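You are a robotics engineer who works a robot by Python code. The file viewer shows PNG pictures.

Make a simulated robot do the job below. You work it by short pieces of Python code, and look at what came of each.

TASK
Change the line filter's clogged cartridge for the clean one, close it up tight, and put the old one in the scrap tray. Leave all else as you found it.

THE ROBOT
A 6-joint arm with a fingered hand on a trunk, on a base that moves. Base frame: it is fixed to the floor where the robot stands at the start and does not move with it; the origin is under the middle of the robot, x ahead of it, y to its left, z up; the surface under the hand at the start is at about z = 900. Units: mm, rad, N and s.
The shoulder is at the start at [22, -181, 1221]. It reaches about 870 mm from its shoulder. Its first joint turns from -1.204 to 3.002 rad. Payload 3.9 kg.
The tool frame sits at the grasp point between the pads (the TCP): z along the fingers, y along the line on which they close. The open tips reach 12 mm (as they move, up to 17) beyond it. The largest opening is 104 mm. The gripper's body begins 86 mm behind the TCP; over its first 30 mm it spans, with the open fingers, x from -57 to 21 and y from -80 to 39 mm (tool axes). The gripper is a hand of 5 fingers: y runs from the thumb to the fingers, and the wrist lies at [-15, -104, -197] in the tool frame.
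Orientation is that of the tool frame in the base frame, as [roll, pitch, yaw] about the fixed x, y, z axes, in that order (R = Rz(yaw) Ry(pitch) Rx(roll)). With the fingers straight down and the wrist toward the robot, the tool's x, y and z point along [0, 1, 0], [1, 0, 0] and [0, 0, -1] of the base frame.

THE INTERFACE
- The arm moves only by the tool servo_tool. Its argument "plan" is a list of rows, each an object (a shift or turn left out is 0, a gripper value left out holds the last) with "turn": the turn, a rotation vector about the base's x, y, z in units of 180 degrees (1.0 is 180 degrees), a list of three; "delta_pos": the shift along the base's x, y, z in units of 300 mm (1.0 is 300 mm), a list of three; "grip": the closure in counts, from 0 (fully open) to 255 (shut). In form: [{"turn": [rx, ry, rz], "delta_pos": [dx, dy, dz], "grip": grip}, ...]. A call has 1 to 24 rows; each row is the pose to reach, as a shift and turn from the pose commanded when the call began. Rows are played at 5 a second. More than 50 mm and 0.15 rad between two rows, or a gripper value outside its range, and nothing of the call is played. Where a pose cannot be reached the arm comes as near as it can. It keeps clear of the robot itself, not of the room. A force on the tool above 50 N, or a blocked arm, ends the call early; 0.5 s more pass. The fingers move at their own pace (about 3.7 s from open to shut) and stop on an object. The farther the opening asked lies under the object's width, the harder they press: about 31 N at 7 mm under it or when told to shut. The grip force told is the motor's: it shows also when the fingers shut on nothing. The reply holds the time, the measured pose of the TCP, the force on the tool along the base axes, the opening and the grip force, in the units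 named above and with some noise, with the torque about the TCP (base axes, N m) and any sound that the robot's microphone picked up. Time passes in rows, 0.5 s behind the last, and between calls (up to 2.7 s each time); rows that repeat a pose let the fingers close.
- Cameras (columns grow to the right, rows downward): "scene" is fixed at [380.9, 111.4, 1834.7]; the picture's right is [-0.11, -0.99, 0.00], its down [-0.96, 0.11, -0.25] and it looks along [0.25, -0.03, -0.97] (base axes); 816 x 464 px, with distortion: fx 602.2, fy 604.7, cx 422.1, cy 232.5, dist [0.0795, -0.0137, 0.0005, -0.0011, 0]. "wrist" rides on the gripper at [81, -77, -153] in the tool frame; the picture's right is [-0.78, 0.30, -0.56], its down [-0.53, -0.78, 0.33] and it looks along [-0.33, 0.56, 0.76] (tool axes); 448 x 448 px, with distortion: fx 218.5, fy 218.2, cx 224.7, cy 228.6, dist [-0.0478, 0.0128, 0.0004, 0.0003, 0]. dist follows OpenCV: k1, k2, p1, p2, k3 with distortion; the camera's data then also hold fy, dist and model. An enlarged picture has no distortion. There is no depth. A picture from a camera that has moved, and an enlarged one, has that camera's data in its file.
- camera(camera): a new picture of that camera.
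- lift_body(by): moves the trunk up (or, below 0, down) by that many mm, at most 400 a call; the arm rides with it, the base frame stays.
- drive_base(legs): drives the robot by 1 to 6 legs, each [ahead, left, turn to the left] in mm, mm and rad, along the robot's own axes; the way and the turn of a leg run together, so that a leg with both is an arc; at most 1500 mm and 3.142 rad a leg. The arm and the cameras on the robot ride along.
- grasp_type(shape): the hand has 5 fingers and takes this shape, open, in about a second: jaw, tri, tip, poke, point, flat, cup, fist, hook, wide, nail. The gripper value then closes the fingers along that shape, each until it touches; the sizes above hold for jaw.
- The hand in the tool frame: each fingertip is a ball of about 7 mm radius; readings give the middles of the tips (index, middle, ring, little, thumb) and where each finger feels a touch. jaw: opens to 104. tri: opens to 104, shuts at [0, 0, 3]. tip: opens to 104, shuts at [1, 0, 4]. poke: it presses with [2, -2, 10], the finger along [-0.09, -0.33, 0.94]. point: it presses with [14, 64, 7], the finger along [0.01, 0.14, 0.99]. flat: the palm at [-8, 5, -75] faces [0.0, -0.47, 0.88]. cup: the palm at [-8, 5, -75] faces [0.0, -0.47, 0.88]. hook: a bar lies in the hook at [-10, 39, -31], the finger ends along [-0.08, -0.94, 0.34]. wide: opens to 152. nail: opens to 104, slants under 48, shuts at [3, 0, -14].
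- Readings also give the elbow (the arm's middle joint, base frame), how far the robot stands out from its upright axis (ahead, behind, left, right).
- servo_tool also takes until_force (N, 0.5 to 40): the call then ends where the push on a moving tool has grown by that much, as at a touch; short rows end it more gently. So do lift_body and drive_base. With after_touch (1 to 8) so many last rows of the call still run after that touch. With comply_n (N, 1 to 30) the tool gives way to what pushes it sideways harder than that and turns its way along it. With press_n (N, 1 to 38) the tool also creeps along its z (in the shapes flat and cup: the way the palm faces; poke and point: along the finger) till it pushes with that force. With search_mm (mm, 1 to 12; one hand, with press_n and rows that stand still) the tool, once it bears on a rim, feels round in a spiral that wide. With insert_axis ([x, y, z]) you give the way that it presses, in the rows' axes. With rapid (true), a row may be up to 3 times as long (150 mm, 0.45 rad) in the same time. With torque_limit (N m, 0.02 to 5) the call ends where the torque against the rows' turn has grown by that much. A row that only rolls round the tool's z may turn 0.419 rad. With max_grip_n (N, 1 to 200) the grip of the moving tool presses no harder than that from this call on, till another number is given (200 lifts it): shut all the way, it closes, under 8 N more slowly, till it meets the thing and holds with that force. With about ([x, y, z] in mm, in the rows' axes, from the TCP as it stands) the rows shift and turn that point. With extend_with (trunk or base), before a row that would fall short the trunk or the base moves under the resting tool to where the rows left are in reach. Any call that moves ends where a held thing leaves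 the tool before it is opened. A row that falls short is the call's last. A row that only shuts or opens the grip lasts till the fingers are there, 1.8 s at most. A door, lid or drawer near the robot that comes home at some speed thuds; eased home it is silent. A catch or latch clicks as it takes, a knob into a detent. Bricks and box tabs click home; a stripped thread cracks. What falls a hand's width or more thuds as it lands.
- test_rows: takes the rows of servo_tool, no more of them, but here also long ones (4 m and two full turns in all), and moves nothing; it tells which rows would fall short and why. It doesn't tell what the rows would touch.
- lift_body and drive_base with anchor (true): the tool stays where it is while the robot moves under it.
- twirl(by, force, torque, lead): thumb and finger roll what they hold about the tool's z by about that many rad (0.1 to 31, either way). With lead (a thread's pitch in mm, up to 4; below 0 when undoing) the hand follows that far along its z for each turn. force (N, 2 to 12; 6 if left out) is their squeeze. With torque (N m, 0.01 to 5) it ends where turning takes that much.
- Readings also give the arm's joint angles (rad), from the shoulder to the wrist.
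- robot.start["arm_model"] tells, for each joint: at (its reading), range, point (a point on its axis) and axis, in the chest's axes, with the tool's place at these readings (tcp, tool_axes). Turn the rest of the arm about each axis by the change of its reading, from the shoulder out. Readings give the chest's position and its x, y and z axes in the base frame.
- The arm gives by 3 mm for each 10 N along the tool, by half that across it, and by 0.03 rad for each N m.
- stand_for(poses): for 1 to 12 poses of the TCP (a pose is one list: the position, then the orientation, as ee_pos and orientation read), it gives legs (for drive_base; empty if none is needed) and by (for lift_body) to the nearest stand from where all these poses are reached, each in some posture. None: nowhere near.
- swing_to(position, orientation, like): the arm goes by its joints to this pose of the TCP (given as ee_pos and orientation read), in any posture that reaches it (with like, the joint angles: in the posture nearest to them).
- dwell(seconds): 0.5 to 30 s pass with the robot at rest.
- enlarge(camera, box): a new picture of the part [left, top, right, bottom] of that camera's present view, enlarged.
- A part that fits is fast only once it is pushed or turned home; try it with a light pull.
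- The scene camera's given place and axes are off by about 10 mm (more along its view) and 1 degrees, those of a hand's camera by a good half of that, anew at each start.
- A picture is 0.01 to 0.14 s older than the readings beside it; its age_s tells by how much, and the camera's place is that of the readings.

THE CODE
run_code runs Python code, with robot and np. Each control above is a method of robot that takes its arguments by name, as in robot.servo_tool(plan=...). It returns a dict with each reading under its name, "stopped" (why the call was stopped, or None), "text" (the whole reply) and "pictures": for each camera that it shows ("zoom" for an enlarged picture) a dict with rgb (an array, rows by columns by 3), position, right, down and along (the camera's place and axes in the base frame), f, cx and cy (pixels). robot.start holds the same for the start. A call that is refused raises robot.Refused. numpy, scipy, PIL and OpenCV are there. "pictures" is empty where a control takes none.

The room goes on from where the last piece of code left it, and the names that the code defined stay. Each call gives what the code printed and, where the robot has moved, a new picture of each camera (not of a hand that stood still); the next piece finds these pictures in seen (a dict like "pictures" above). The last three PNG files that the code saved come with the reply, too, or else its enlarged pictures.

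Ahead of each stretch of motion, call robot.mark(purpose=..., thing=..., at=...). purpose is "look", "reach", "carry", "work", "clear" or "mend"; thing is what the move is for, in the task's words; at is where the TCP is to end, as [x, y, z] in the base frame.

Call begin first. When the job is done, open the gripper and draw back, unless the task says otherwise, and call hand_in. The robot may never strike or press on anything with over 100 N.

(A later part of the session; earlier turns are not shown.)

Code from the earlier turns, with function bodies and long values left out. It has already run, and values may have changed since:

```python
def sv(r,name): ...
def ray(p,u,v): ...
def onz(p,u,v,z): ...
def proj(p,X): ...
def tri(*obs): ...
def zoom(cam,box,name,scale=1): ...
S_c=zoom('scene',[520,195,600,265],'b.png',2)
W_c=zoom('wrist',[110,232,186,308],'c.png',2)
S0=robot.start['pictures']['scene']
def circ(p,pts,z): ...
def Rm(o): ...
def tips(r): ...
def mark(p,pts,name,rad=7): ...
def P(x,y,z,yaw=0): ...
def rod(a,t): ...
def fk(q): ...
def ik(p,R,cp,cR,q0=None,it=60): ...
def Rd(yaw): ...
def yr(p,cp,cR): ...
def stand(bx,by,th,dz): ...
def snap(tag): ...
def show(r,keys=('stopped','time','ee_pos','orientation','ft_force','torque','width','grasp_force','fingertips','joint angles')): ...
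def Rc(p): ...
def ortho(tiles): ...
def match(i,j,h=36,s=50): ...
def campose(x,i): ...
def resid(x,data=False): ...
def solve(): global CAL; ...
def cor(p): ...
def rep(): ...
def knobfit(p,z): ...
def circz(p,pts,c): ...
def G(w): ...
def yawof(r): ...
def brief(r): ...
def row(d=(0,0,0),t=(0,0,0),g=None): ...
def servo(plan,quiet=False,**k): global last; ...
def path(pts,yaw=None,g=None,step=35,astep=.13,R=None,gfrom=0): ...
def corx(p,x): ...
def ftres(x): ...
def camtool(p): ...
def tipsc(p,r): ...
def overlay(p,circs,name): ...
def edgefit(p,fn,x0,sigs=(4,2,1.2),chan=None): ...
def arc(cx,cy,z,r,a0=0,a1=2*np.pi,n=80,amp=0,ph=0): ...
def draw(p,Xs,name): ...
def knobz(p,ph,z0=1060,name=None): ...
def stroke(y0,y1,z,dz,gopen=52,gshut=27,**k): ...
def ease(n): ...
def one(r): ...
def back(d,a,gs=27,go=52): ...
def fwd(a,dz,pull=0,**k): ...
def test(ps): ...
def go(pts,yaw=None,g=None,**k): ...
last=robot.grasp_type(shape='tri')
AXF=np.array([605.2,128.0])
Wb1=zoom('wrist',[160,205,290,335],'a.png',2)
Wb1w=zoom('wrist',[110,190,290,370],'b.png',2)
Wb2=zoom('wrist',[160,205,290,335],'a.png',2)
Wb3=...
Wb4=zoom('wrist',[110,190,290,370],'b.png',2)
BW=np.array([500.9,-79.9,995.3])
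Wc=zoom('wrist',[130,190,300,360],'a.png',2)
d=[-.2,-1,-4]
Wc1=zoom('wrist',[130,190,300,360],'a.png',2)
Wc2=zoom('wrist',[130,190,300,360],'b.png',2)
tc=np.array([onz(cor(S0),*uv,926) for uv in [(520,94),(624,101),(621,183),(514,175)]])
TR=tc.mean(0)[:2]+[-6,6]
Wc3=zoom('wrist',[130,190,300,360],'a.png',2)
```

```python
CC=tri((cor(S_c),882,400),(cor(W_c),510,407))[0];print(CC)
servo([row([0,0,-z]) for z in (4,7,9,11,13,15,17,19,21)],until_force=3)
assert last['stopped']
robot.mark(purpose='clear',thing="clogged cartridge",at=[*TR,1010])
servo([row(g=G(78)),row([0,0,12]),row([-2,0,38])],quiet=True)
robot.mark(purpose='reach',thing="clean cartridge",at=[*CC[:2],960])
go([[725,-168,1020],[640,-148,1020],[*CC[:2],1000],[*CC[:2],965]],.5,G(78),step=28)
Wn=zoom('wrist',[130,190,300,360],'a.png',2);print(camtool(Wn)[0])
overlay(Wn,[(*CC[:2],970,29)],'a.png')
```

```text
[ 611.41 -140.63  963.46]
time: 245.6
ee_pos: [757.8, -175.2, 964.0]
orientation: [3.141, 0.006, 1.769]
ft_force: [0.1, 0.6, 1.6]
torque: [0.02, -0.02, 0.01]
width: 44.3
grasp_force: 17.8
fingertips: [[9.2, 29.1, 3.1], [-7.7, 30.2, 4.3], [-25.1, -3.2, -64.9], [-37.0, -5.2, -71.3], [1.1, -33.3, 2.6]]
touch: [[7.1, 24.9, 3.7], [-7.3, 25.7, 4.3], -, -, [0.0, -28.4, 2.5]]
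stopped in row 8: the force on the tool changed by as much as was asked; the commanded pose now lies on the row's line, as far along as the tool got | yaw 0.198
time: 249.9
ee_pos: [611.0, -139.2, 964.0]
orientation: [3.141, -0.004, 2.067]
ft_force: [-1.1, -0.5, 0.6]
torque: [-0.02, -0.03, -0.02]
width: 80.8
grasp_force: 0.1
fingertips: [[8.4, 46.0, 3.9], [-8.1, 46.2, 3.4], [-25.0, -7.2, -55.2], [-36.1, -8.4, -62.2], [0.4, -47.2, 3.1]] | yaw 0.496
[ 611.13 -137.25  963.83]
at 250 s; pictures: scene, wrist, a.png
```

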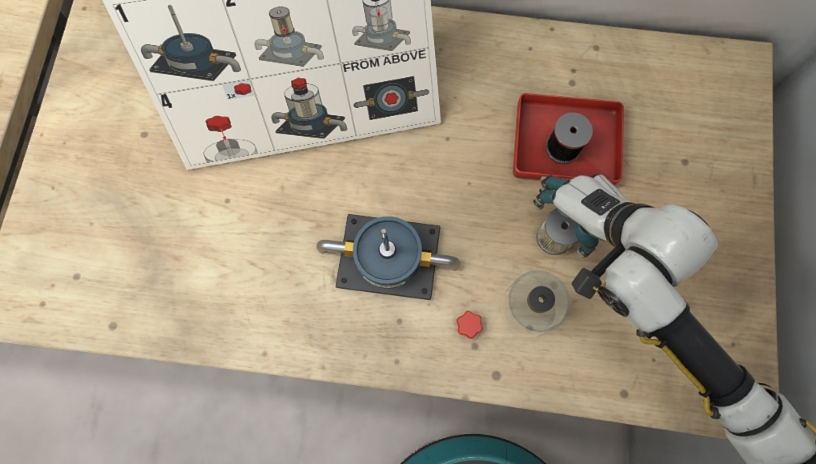

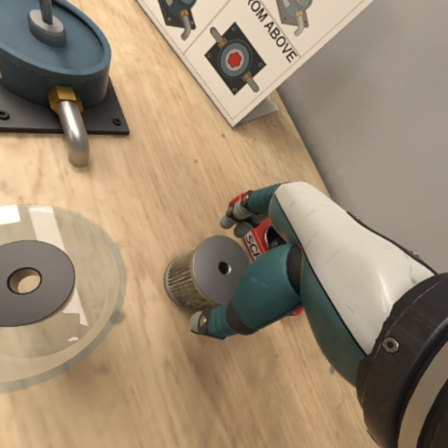

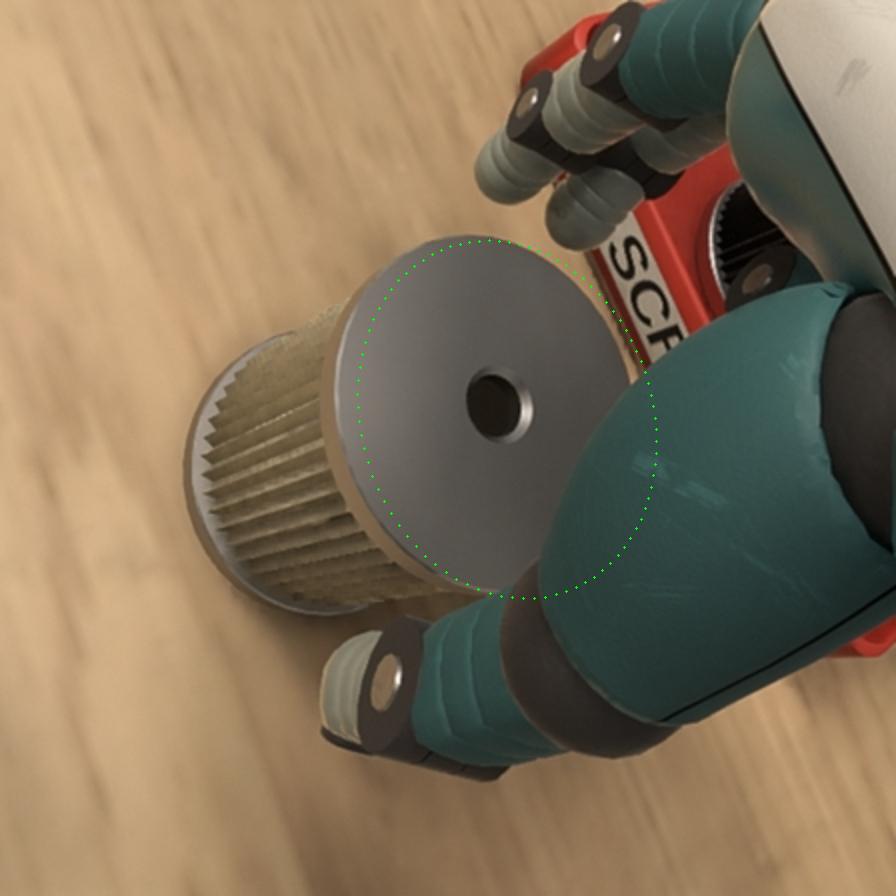

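```python
def intool(p,X):
    t,Rt=camtool(p);return (np.array(X)-t)@Rt
def tool2w(p,X):
    t,Rt=camtool(p);return np.array(X)@Rt.T+t
bt=np.arctan2(-77,81)
def cartfit(p,x0,name=None,zfix=None):
    def f1(x):
        z=x[2] if zfix is None else zfix
        return [tool2w(p,arc(x[0],x[1],z,28.7,bt+1.5,bt+3.3,60)),tool2w(p,arc(x[0],x[1],z+5,28.7,bt-.3,bt+1.2,60)),tool2w(p,arc(x[0],x[1],z,6.2,bt-1,bt+1,20))]
    a=edgefit(p,f1,x0,sigs=(5,2.5,1.3))
    if zfix is not None:a[2]=zfix
    f2=lambda x:[tool2w(p,arc(x[0],x[1],a[2]+70,28.7,bt-1.2,bt+1.3))]
    b=edgefit(p,f2,a[:2],sigs=(2,1.2))
    if name: draw(p,f1(a)+f2(b),name)
    return a,b
print(cartfit(Wc,[0,-1,-6]),cartfit(Wc1,[0,-1,-11]),cartfit(Wc3,[0,-1,-11],'b.png'))
a,b=cartfit(Wn,[1.5,-2,-6],'a.png');print(a,b,tool2w(Wn,a))
print(tri((cor(S_c),882,400),(cor(Wn),500,404)))
```

```text
(array([-0.18, -2.03, -7.89]), array([-0.63, -0.88])) (array([  0.84,  -2.11, -13.36]), array([-3.32,  0.75])) (array([  0.46,  -0.8 , -11.76]), array([ 0.77, -0.59]))
[ 1.15 -2.88 -6.95] [ 0.72 -2.21] [ 608.05 -137.64  970.78]
(array([ 609.29, -138.29,  969.77]), [0.3, 0.3])
at 250 s; pictures: b.png, a.png
```

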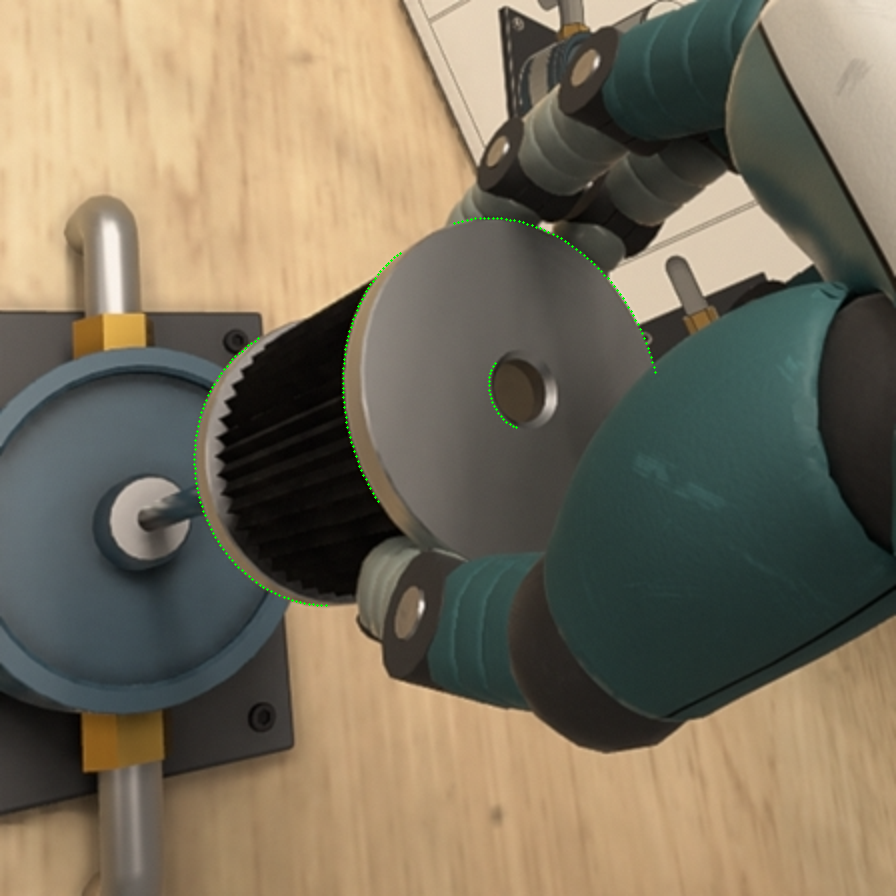

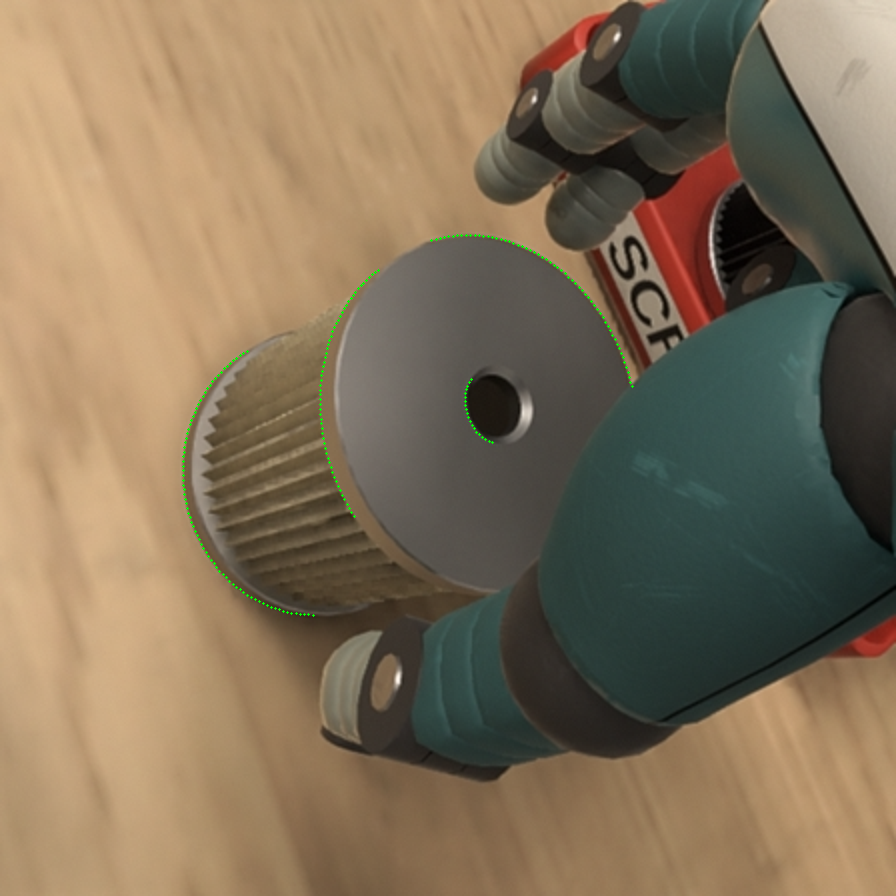

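```python
d=[-1.6,-.5,-4.8]
servo([row(d,g=G(40)),row(d),row(d)],max_grip_n=16)
Wn1=zoom('wrist',[130,190,300,360],'b.png',2);print(camtool(Wn1)[0],cartfit(Wn1,[.5,-.8,-11.7]))
assert last['grasp_force']>8
robot.mark(purpose='carry',thing="clean cartridge",at=[*AXF,1003])
go([[610,-136,1000],[614,-90,1070],[612,10,1128],[607,100,1142],[*AXF,1134]],.8,step=30)
Wn2=zoom('wrist',[130,190,300,360],'a.png',2);print(camtool(Wn2)[0])
a,b=cartfit(Wn2,[.5,-.8,-11.7],'a.png');print(a,b,tool2w(Wn2,a),tool2w(Wn2,[*b,a[2]+70]))
```

```text
time: 251.0
ee_pos: [608.9, -139.3, 960.6]
orientation: [-3.141, -0.004, 2.067]
ft_force: [-0.4, 0.0, 0.4]
mean force: [0.3, -0.07, 0.06]
torque: [0.01, 0.02, -0.02]
width: 47.3
grasp_force: 15.8
fingertips: [[9.5, 29.1, 4.6], [-8.4, 28.7, 4.3], [-25.8, -7.6, -57.0], [-36.3, -8.1, -64.3], [0.3, -34.3, 2.6]]
touch: [[6.2, 25.2, 3.9], [-8.0, 24.2, 4.0], -, -, [0.4, -28.9, 2.8]] | yaw 0.496
[ 610.66 -139.05  960.41] (array([  1.26,  -2.89, -11.53]), array([ 0.43, -2.32]))
time: 254.7
ee_pos: [605.6, 128.8, 1133.3]
orientation: [3.141, 0.0, 2.371]
ft_force: [0.1, -0.3, -0.3]
torque: [-0.01, 0.01, 0.01]
width: 44.6
grasp_force: 16.1
fingertips: [[8.6, 28.0, 4.3], [-8.4, 28.7, 4.3], [-24.5, -5.6, -65.4], [-37.1, -5.9, -70.5], [0.3, -34.3, 2.6]]
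touch: [[7.1, 24.2, 4.1], [-7.7, 23.3, 3.8], -, -, [-0.3, -28.6, 3.0]] | yaw 0.800
[ 604.99  130.46 1133.47]
[  1.37  -3.32 -11.42] [-0.15 -2.84] [ 601.73  129.04 1144.89] [ 602.95  128.33 1074.89]
at 255 s; pictures: scene, wrist, b.png, a.png
```

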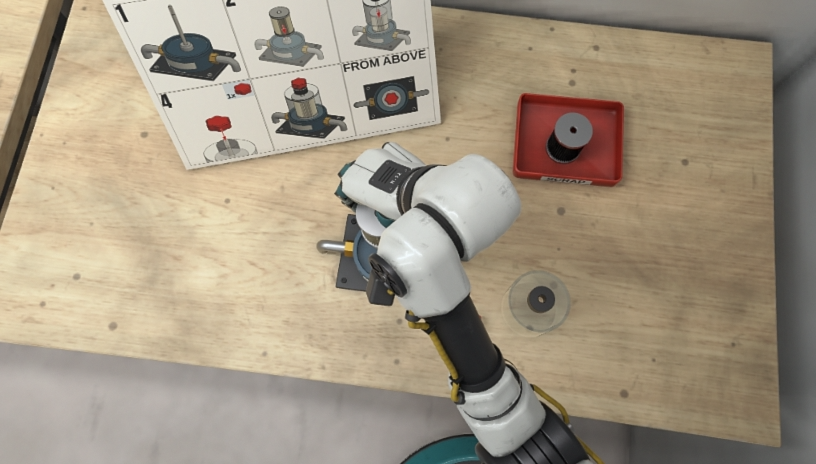

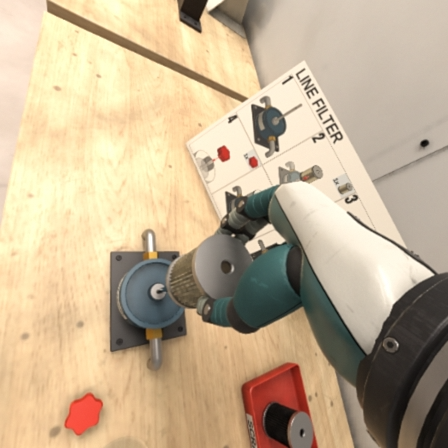

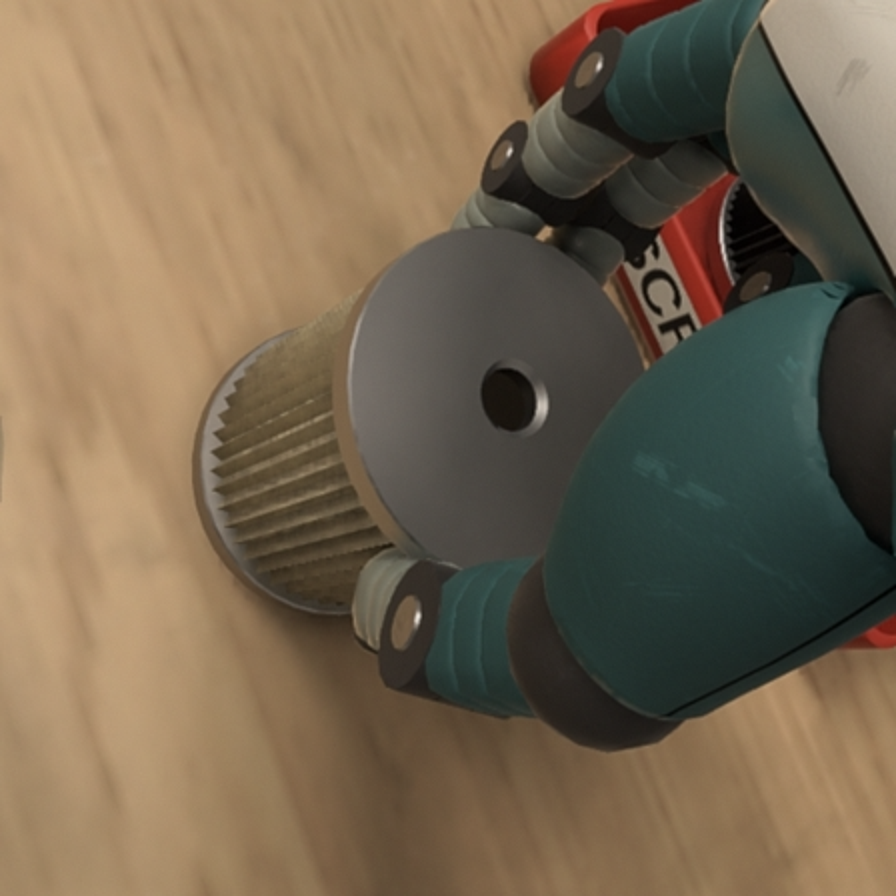

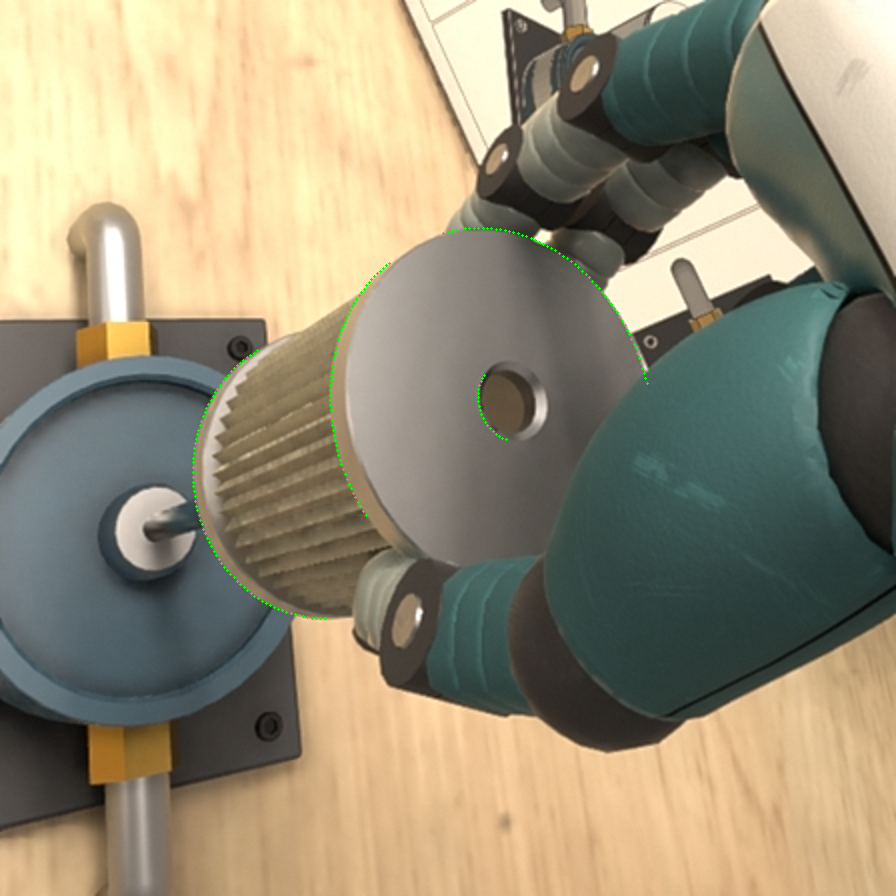

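```python
servo([row([2.4,-.3,-z]) for z in (4,12,20,30,42,54,66,75)],until_force=6)
Wn3=zoom('wrist',[130,190,300,360],'a.png',2);print(camtool(Wn3)[0])
def headfit(p,name=None):
    b=np.arctan2(*(p['position'][:2]-AXF)[::-1])
    f=lambda x:[arc(x[0],x[1],949,52.3,b-1.75,b-.9,40),arc(x[0],x[1],949,52.3,b+.9,b+1.6,40),arc(x[0],x[1],949,52.3,b-.8,b+.8,50)]
    c=edgefit(p,f,AXF,sigs=(2.5,1.2))
    if name:draw(p,f(c),name)
    return c
for p,uv in ((Wc2,(578,358)),(Wb1w,(617,362))): print(headfit(p),onz(cor(p),*uv,1057))
print(headfit(Wc),headfit(Wc1),headfit(Wc3),headfit(Wn2))
a,b=cartfit(Wn3,[1.3,-3,-11.5]);print(a,b,tool2w(Wn3,a),tool2w(Wn3,[*b,a[2]+70]),'head',headfit(Wn3,'a.png'))
```

```text
time: 258.1
ee_pos: [608.2, 129.4, 1060.1]
orientation: [3.141, 0.0, 2.369]
ft_force: [-1.5, -0.4, -0.7]
torque: [0.0, 0.01, -0.02]
width: 44.6
grasp_force: 16.3
fingertips: [[8.6, 28.0, 4.3], [-8.4, 28.7, 4.3], [-24.5, -5.6, -65.4], [-37.1, -5.9, -70.5], [0.3, -34.3, 2.6]]
touch: [[6.9, 24.1, 4.4], [-7.4, 24.1, 4.3], -, -, [0.5, -28.6, 3.1]] | yaw 0.798
[ 607.9   128.88 1060.  ]
[606.74 129.03] [ 604.73  129.03 1057.  ]
[606.47 129.19] [ 604.49  129.05 1057.  ]
[606.04 128.35] [605.9  128.94] [606.69 128.04] [605.11 128.94]
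[  1.49  -3.69 -12.  ] [-0.18 -3.08] [ 604.31  127.26 1072.02] [ 605.68  126.62 1002.01] head [605.56 127.44]
at 258 s; pictures: scene, wrist, a.png
```

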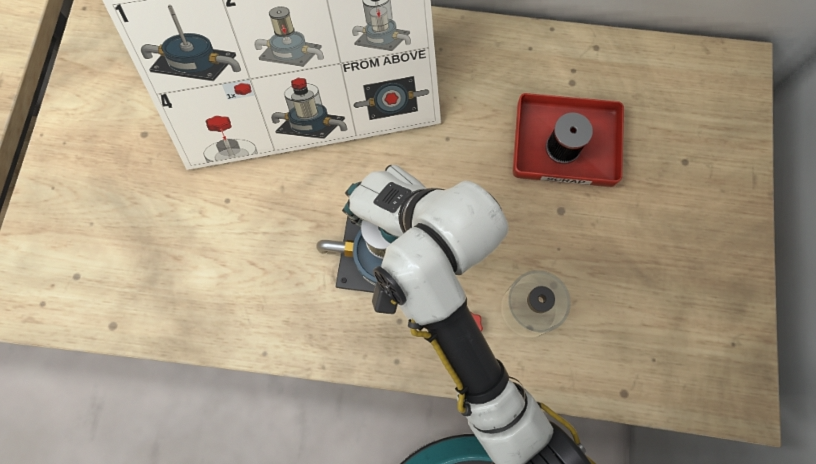

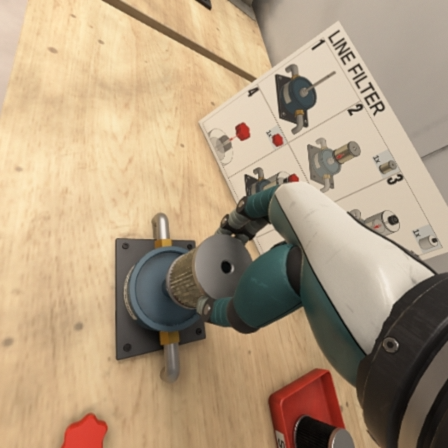

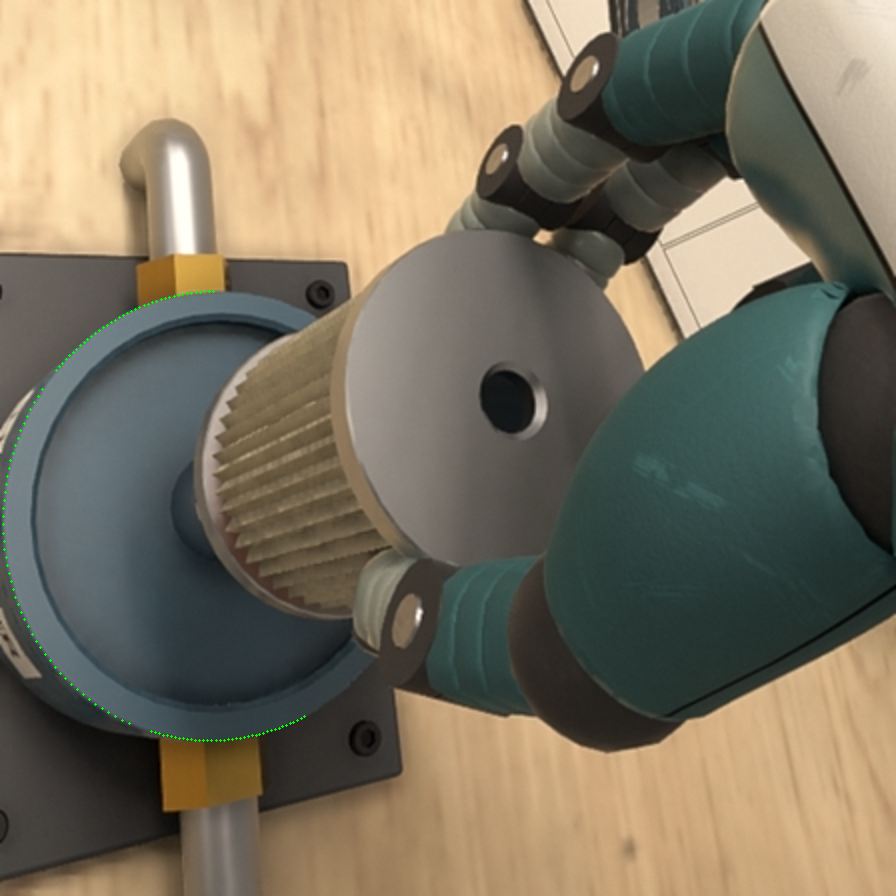

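```python
servo([row([-.6,0,-z]) for z in (3,6,9,12,15,18,22,27,33)],until_force=6)
Wn4=zoom('wrist',[130,190,300,360],'a.png',2);print(camtool(Wn4)[0])
if not last['stopped']:
    servo([row([0,0,-z]) for z in (4,8,11,14,17,20,22,24,26,28,30)],until_force=7)
    Wn5=zoom('wrist',[130,190,300,360],'b.png',2);print(camtool(Wn5)[0])
    a,b=cartfit(Wn5,[1.3,-3,-11.5]);print(a,b,tool2w(Wn5,a))
```

```text
time: 260.5
ee_pos: [608.1, 127.8, 1027.1]
orientation: [3.141, 0.0, 2.369]
ft_force: [1.0, 1.6, 0.0]
torque: [0.0, -0.01, 0.02]
width: 44.7
grasp_force: 16.3
fingertips: [[8.6, 28.0, 4.3], [-9.7, 27.3, 4.1], [-24.8, -4.9, -65.7], [-37.1, -5.9, -70.5], [1.4, -34.8, 2.5]]
touch: [[7.5, 23.7, 4.5], [-7.4, 24.3, 3.3], -, -, [-0.3, -30.7, 3.2]] | yaw 0.798
[ 607.39  127.82 1026.41]
time: 263.2
ee_pos: [607.4, 128.3, 1004.7]
orientation: [3.141, 0.0, 2.369]
ft_force: [-0.2, 1.9, 1.5]
torque: [0.01, -0.03, -0.02]
width: 45.0
grasp_force: 16.0
fingertips: [[8.6, 28.0, 4.3], [-9.7, 27.3, 4.1], [-24.8, -4.9, -65.7], [-37.1, -5.9, -70.5], [-0.5, -34.4, 2.6]]
touch: [[6.8, 24.8, 4.2], [-8.6, 23.5, 3.8], -, -, [-0.4, -30.1, 2.6]]
stopped in row 11: the force on the tool changed by as much as was asked; the commanded pose now lies on the row's line, as far along as the tool got | yaw 0.798
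[ 608.38  129.93 1004.15]
[  0.62  -3.09 -11.04] [ 0.78 -2.67] [ 605.78  128.14 1015.19]
at 263 s; pictures: scene, wrist, a.png, b.png
```

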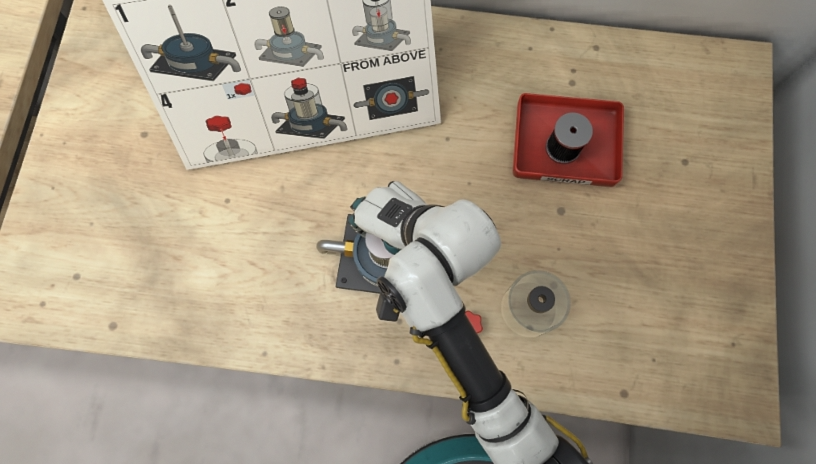

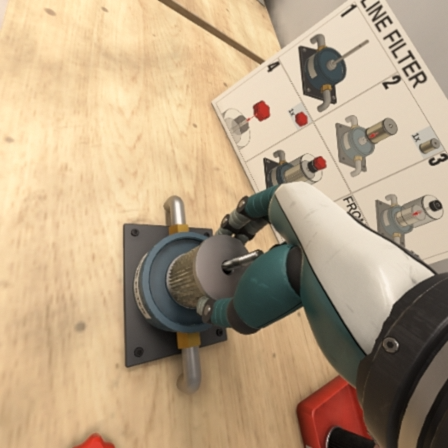

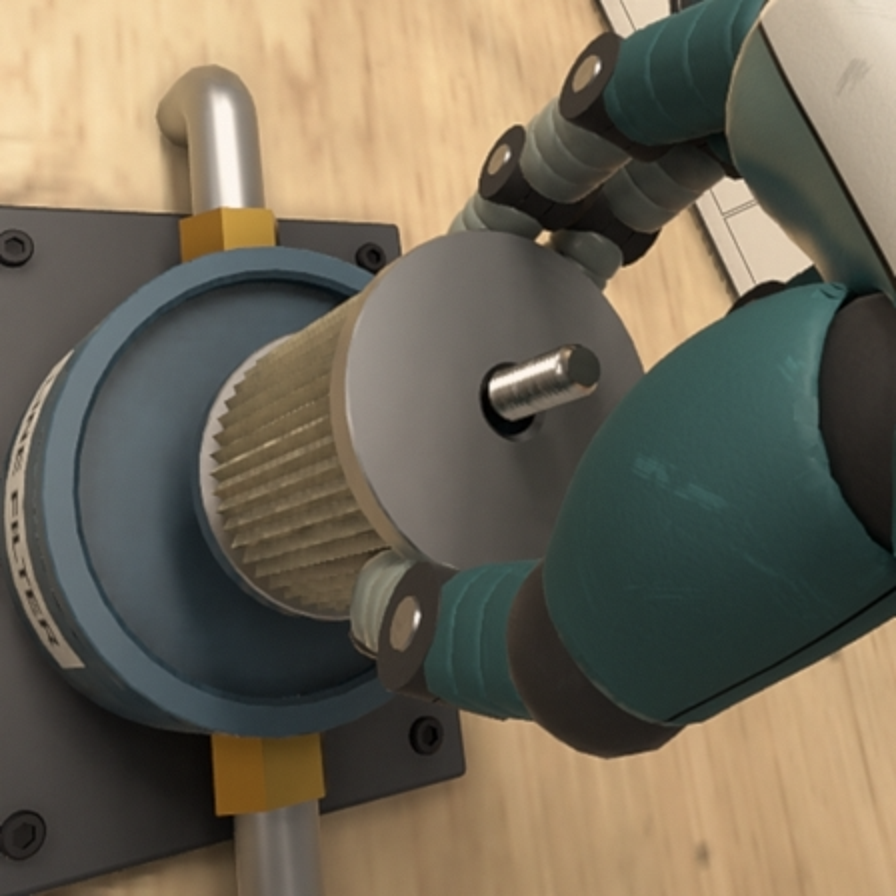

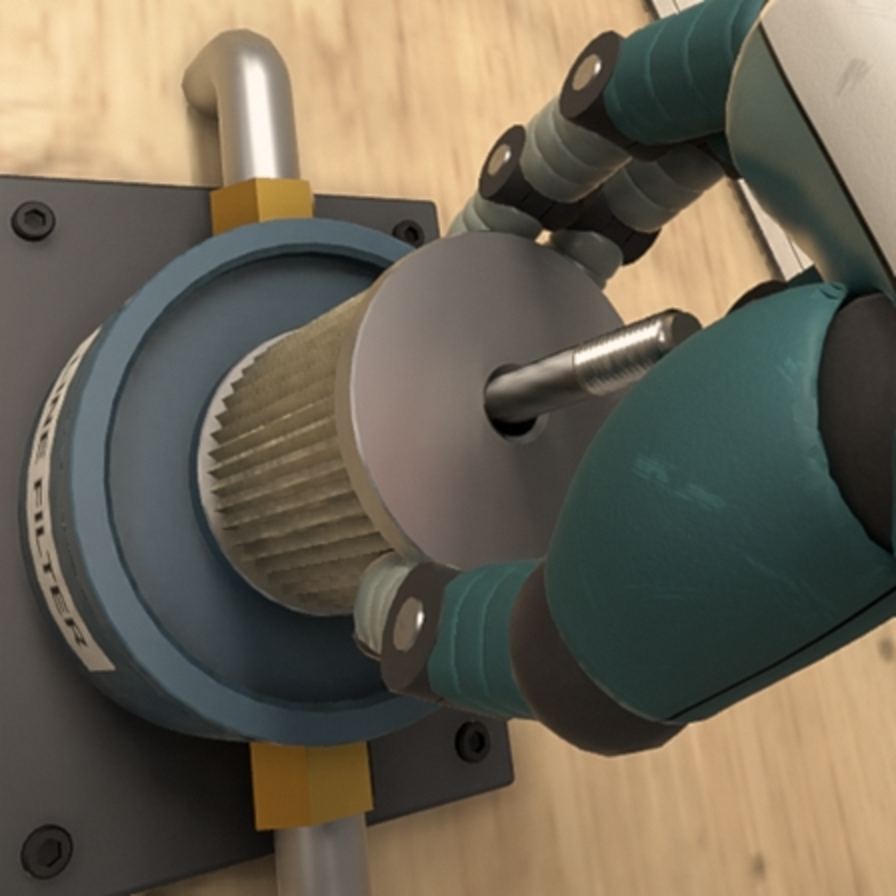

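```python
robot.mark(purpose='clear',thing="clean cartridge",at=[606,128,1075])
servo([row(g=G(76)),row([-1,0,12]),row([-2,0,38]),row([-2,-1,68])],quiet=True)
robot.mark(purpose='reach',thing="line filter's bowl",at=list(BW))
go([[597,100,1092],[570,25,1085],[520,-58,1048],[*BW[:2],1025],[*BW[:2],999]],.8,G(56),step=30,gfrom=.3)
Wb5=zoom('wrist',[160,205,290,335],'a.png',2);print(camtool(Wb5)[0])
W_n=zoom('wrist',[160,40,290,170],'b.png',2)
S_n=zoom('scene',[345,200,430,290],'c.png',2)
def bossfit(p,x0,name=None):
    f1=lambda x:[tool2w(p,arc(x[0],x[1],x[2],17.5,bt+1.7,bt+4.4,80)),tool2w(p,arc(x[0],x[1],x[2]+18,17.5,bt-.6,bt+1.3,60)),tool2w(p,arc(x[0],x[1],x[2],17.5,bt-.8,bt+1.3,40))]
    a=edgefit(p,f1,x0,sigs=(5,2.5,1.3))
    if name: draw(p,f1(a),name)
    return a
print(bossfit(Wb1,[0,-1,-6.5]),bossfit(Wb2,[0,-1,-6.5]),bossfit(Wb5,[0,-1,-3],'a.png'))
```

```text
time: 269.1
ee_pos: [501.7, -79.8, 996.4]
orientation: [3.136, 0.0, 2.377]
ft_force: [0.9, 0.5, 0.2]
torque: [-0.05, 0.01, 0.03]
width: 55.8
grasp_force: 0.0
fingertips: [[9.2, 35.5, 4.0], [-8.6, 35.0, 4.2], [-24.6, -6.5, -55.1], [-36.4, -7.7, -61.7], [-0.2, -35.8, 2.5]] | yaw 0.806
[500.43 -78.61 996.38]
[-0.51 -0.44 -6.51] [-0.93 -0.56 -6.08] [-0.5  -1.31 -4.13]
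at 269 s; pictures: scene, wrist, b.png, c.png, a.png
```

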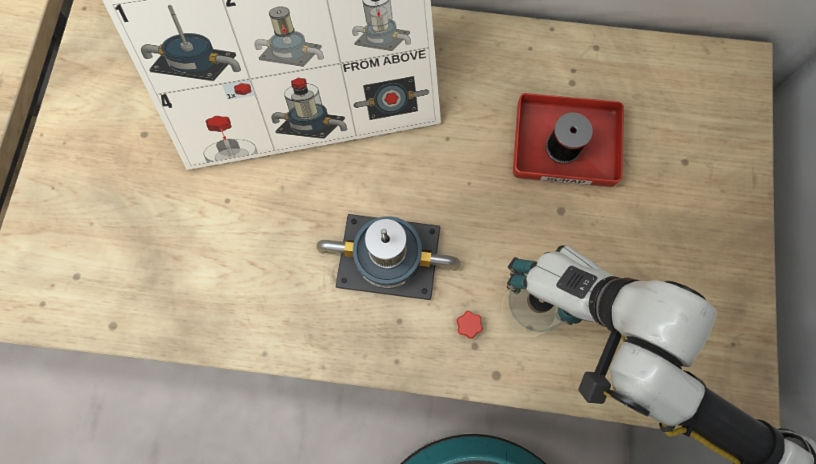

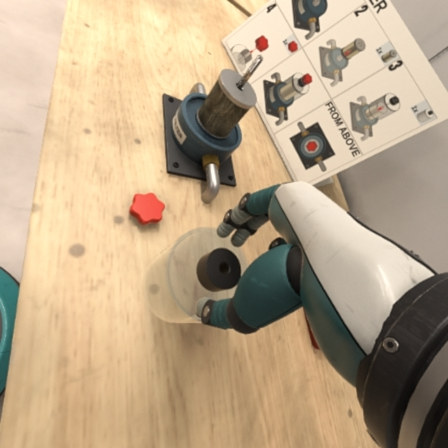

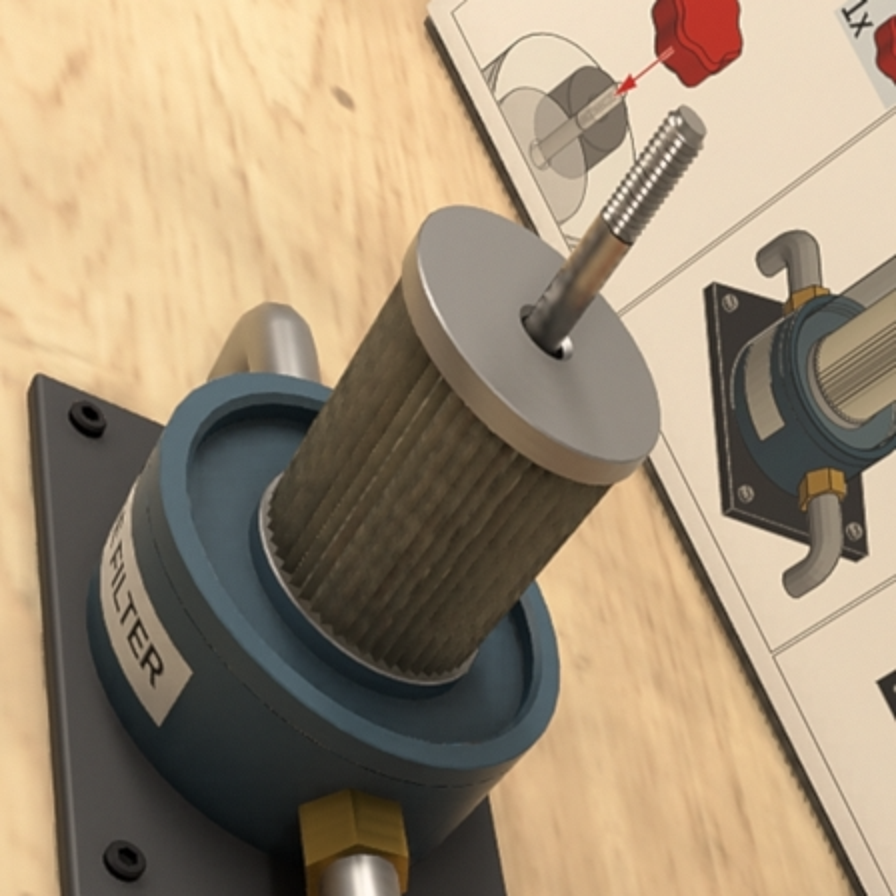

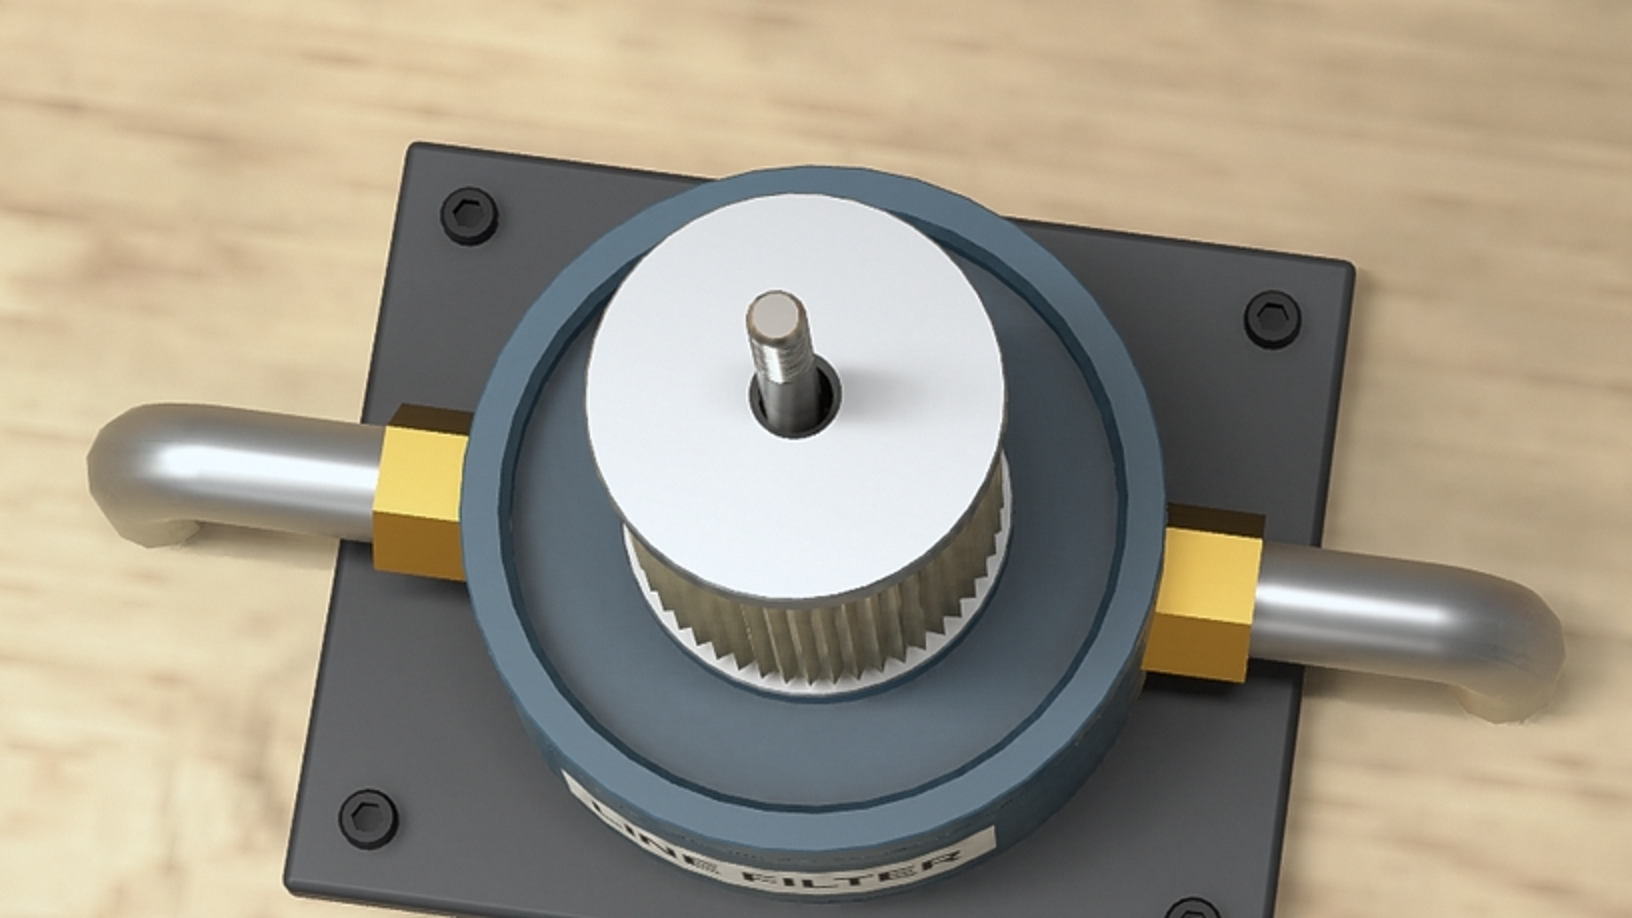

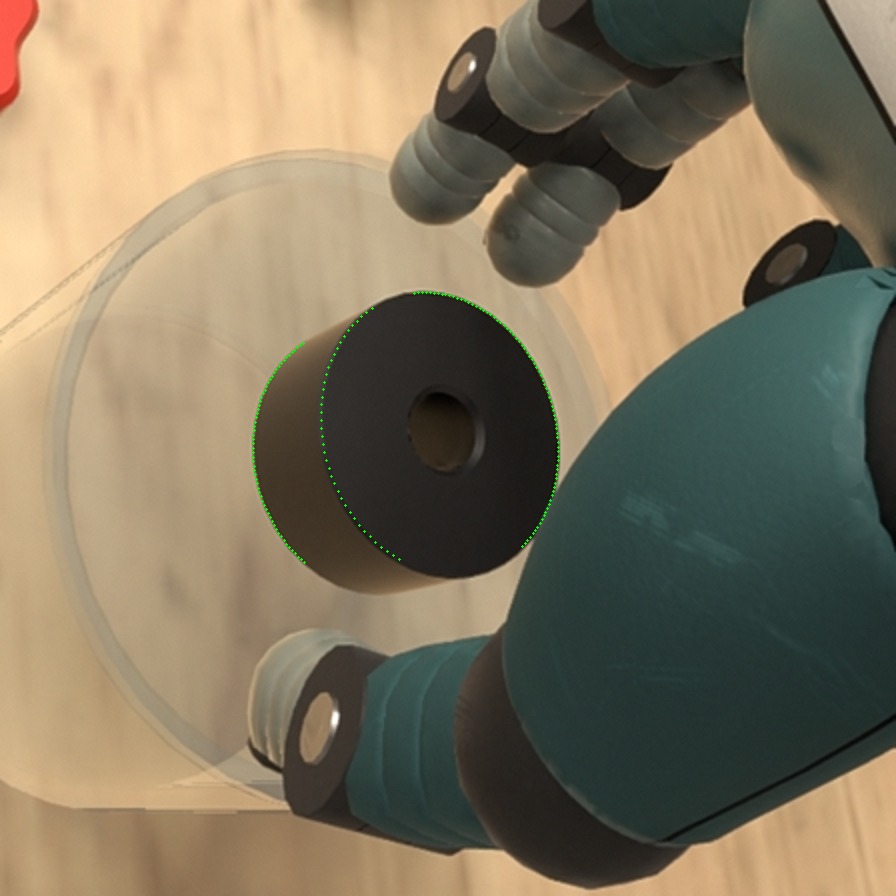

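```python
d=[-.3,-.3,-2]
servo([row(d,g=G(20)),row(d),row(d)],max_grip_n=12)
assert last['grasp_force']>8
robot.mark(purpose='carry',thing="line filter's bowl",at=[*AXF,1038.5])
go([[503,-78,1035],[522,-62,1080],[570,-5,1148],[598,62,1180],[604,112,1180],[*AXF,1170]],.8,step=30)
Wb6=zoom('wrist',[160,205,290,335],'a.png',2);print(camtool(Wb6)[0])
Wb6w=zoom('wrist',[110,190,290,370],'b.png',2)
a=bossfit(Wb6,[-.5,-1,-6],'a.png');print(a,tool2w(Wb6,a),'head',headfit(Wb6w))
def rimfit(p,z,name=None):
    f=lambda x:[tool2w(p,arc(x[0],x[1],z,43.2,bt-1.4,bt+1.4))]
    c=edgefit(p,f,[0,-1],sigs=(3,1.5))
    if name:draw(p,f(c),name)
    return c
print(rimfit(Wb3,95),rimfit(Wb4,95),rimfit(Wb6w,101.3+a[2],'c.png'))
```

```text
time: 270.2
ee_pos: [500.2, -81.1, 994.2]
orientation: [3.138, 0.0, 2.377]
ft_force: [-0.2, 0.4, 0.2]
mean force: [-0.29, 0.11, 0.01]
torque: [0.03, -0.04, 0.0]
width: 30.7
grasp_force: 12.3
fingertips: [[9.7, 20.2, 4.2], [-9.6, 21.4, 3.1], [-25.3, -7.6, -58.7], [-36.3, -8.2, -64.2], [-0.1, -23.0, 2.6]]
touch: [[7.9, 16.6, 4.7], [-7.8, 16.5, 3.0], -, -, [-0.9, -16.9, 2.7]] | yaw 0.806
time: 274.4
ee_pos: [605.7, 128.5, 1169.5]
orientation: [-3.136, -0.001, 2.37]
ft_force: [-0.3, 0.1, -1.2]
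torque: [0.0, 0.0, 0.0]
width: 29.8
grasp_force: 11.8
fingertips: [[9.7, 20.2, 4.2], [-9.2, 20.1, 4.0], [-25.7, -4.4, -65.3], [-37.2, -5.5, -71.3], [-0.1, -23.0, 2.6]]
touch: [[6.6, 15.5, 3.5], [-8.6, 17.4, 4.1], -, -, [-1.2, -17.5, 3.1]] | yaw 0.799
[ 605.13  129.55 1170.55]
[-0.58  0.01 -5.9 ] [ 605.56  129.18 1176.45] head [606.75 128.09]
[ 1.5 -2.3] [-1.69 -1.46] [ 0.01 -1.05]
at 274 s; pictures: scene, wrist, b.png, a.png, c.png
```

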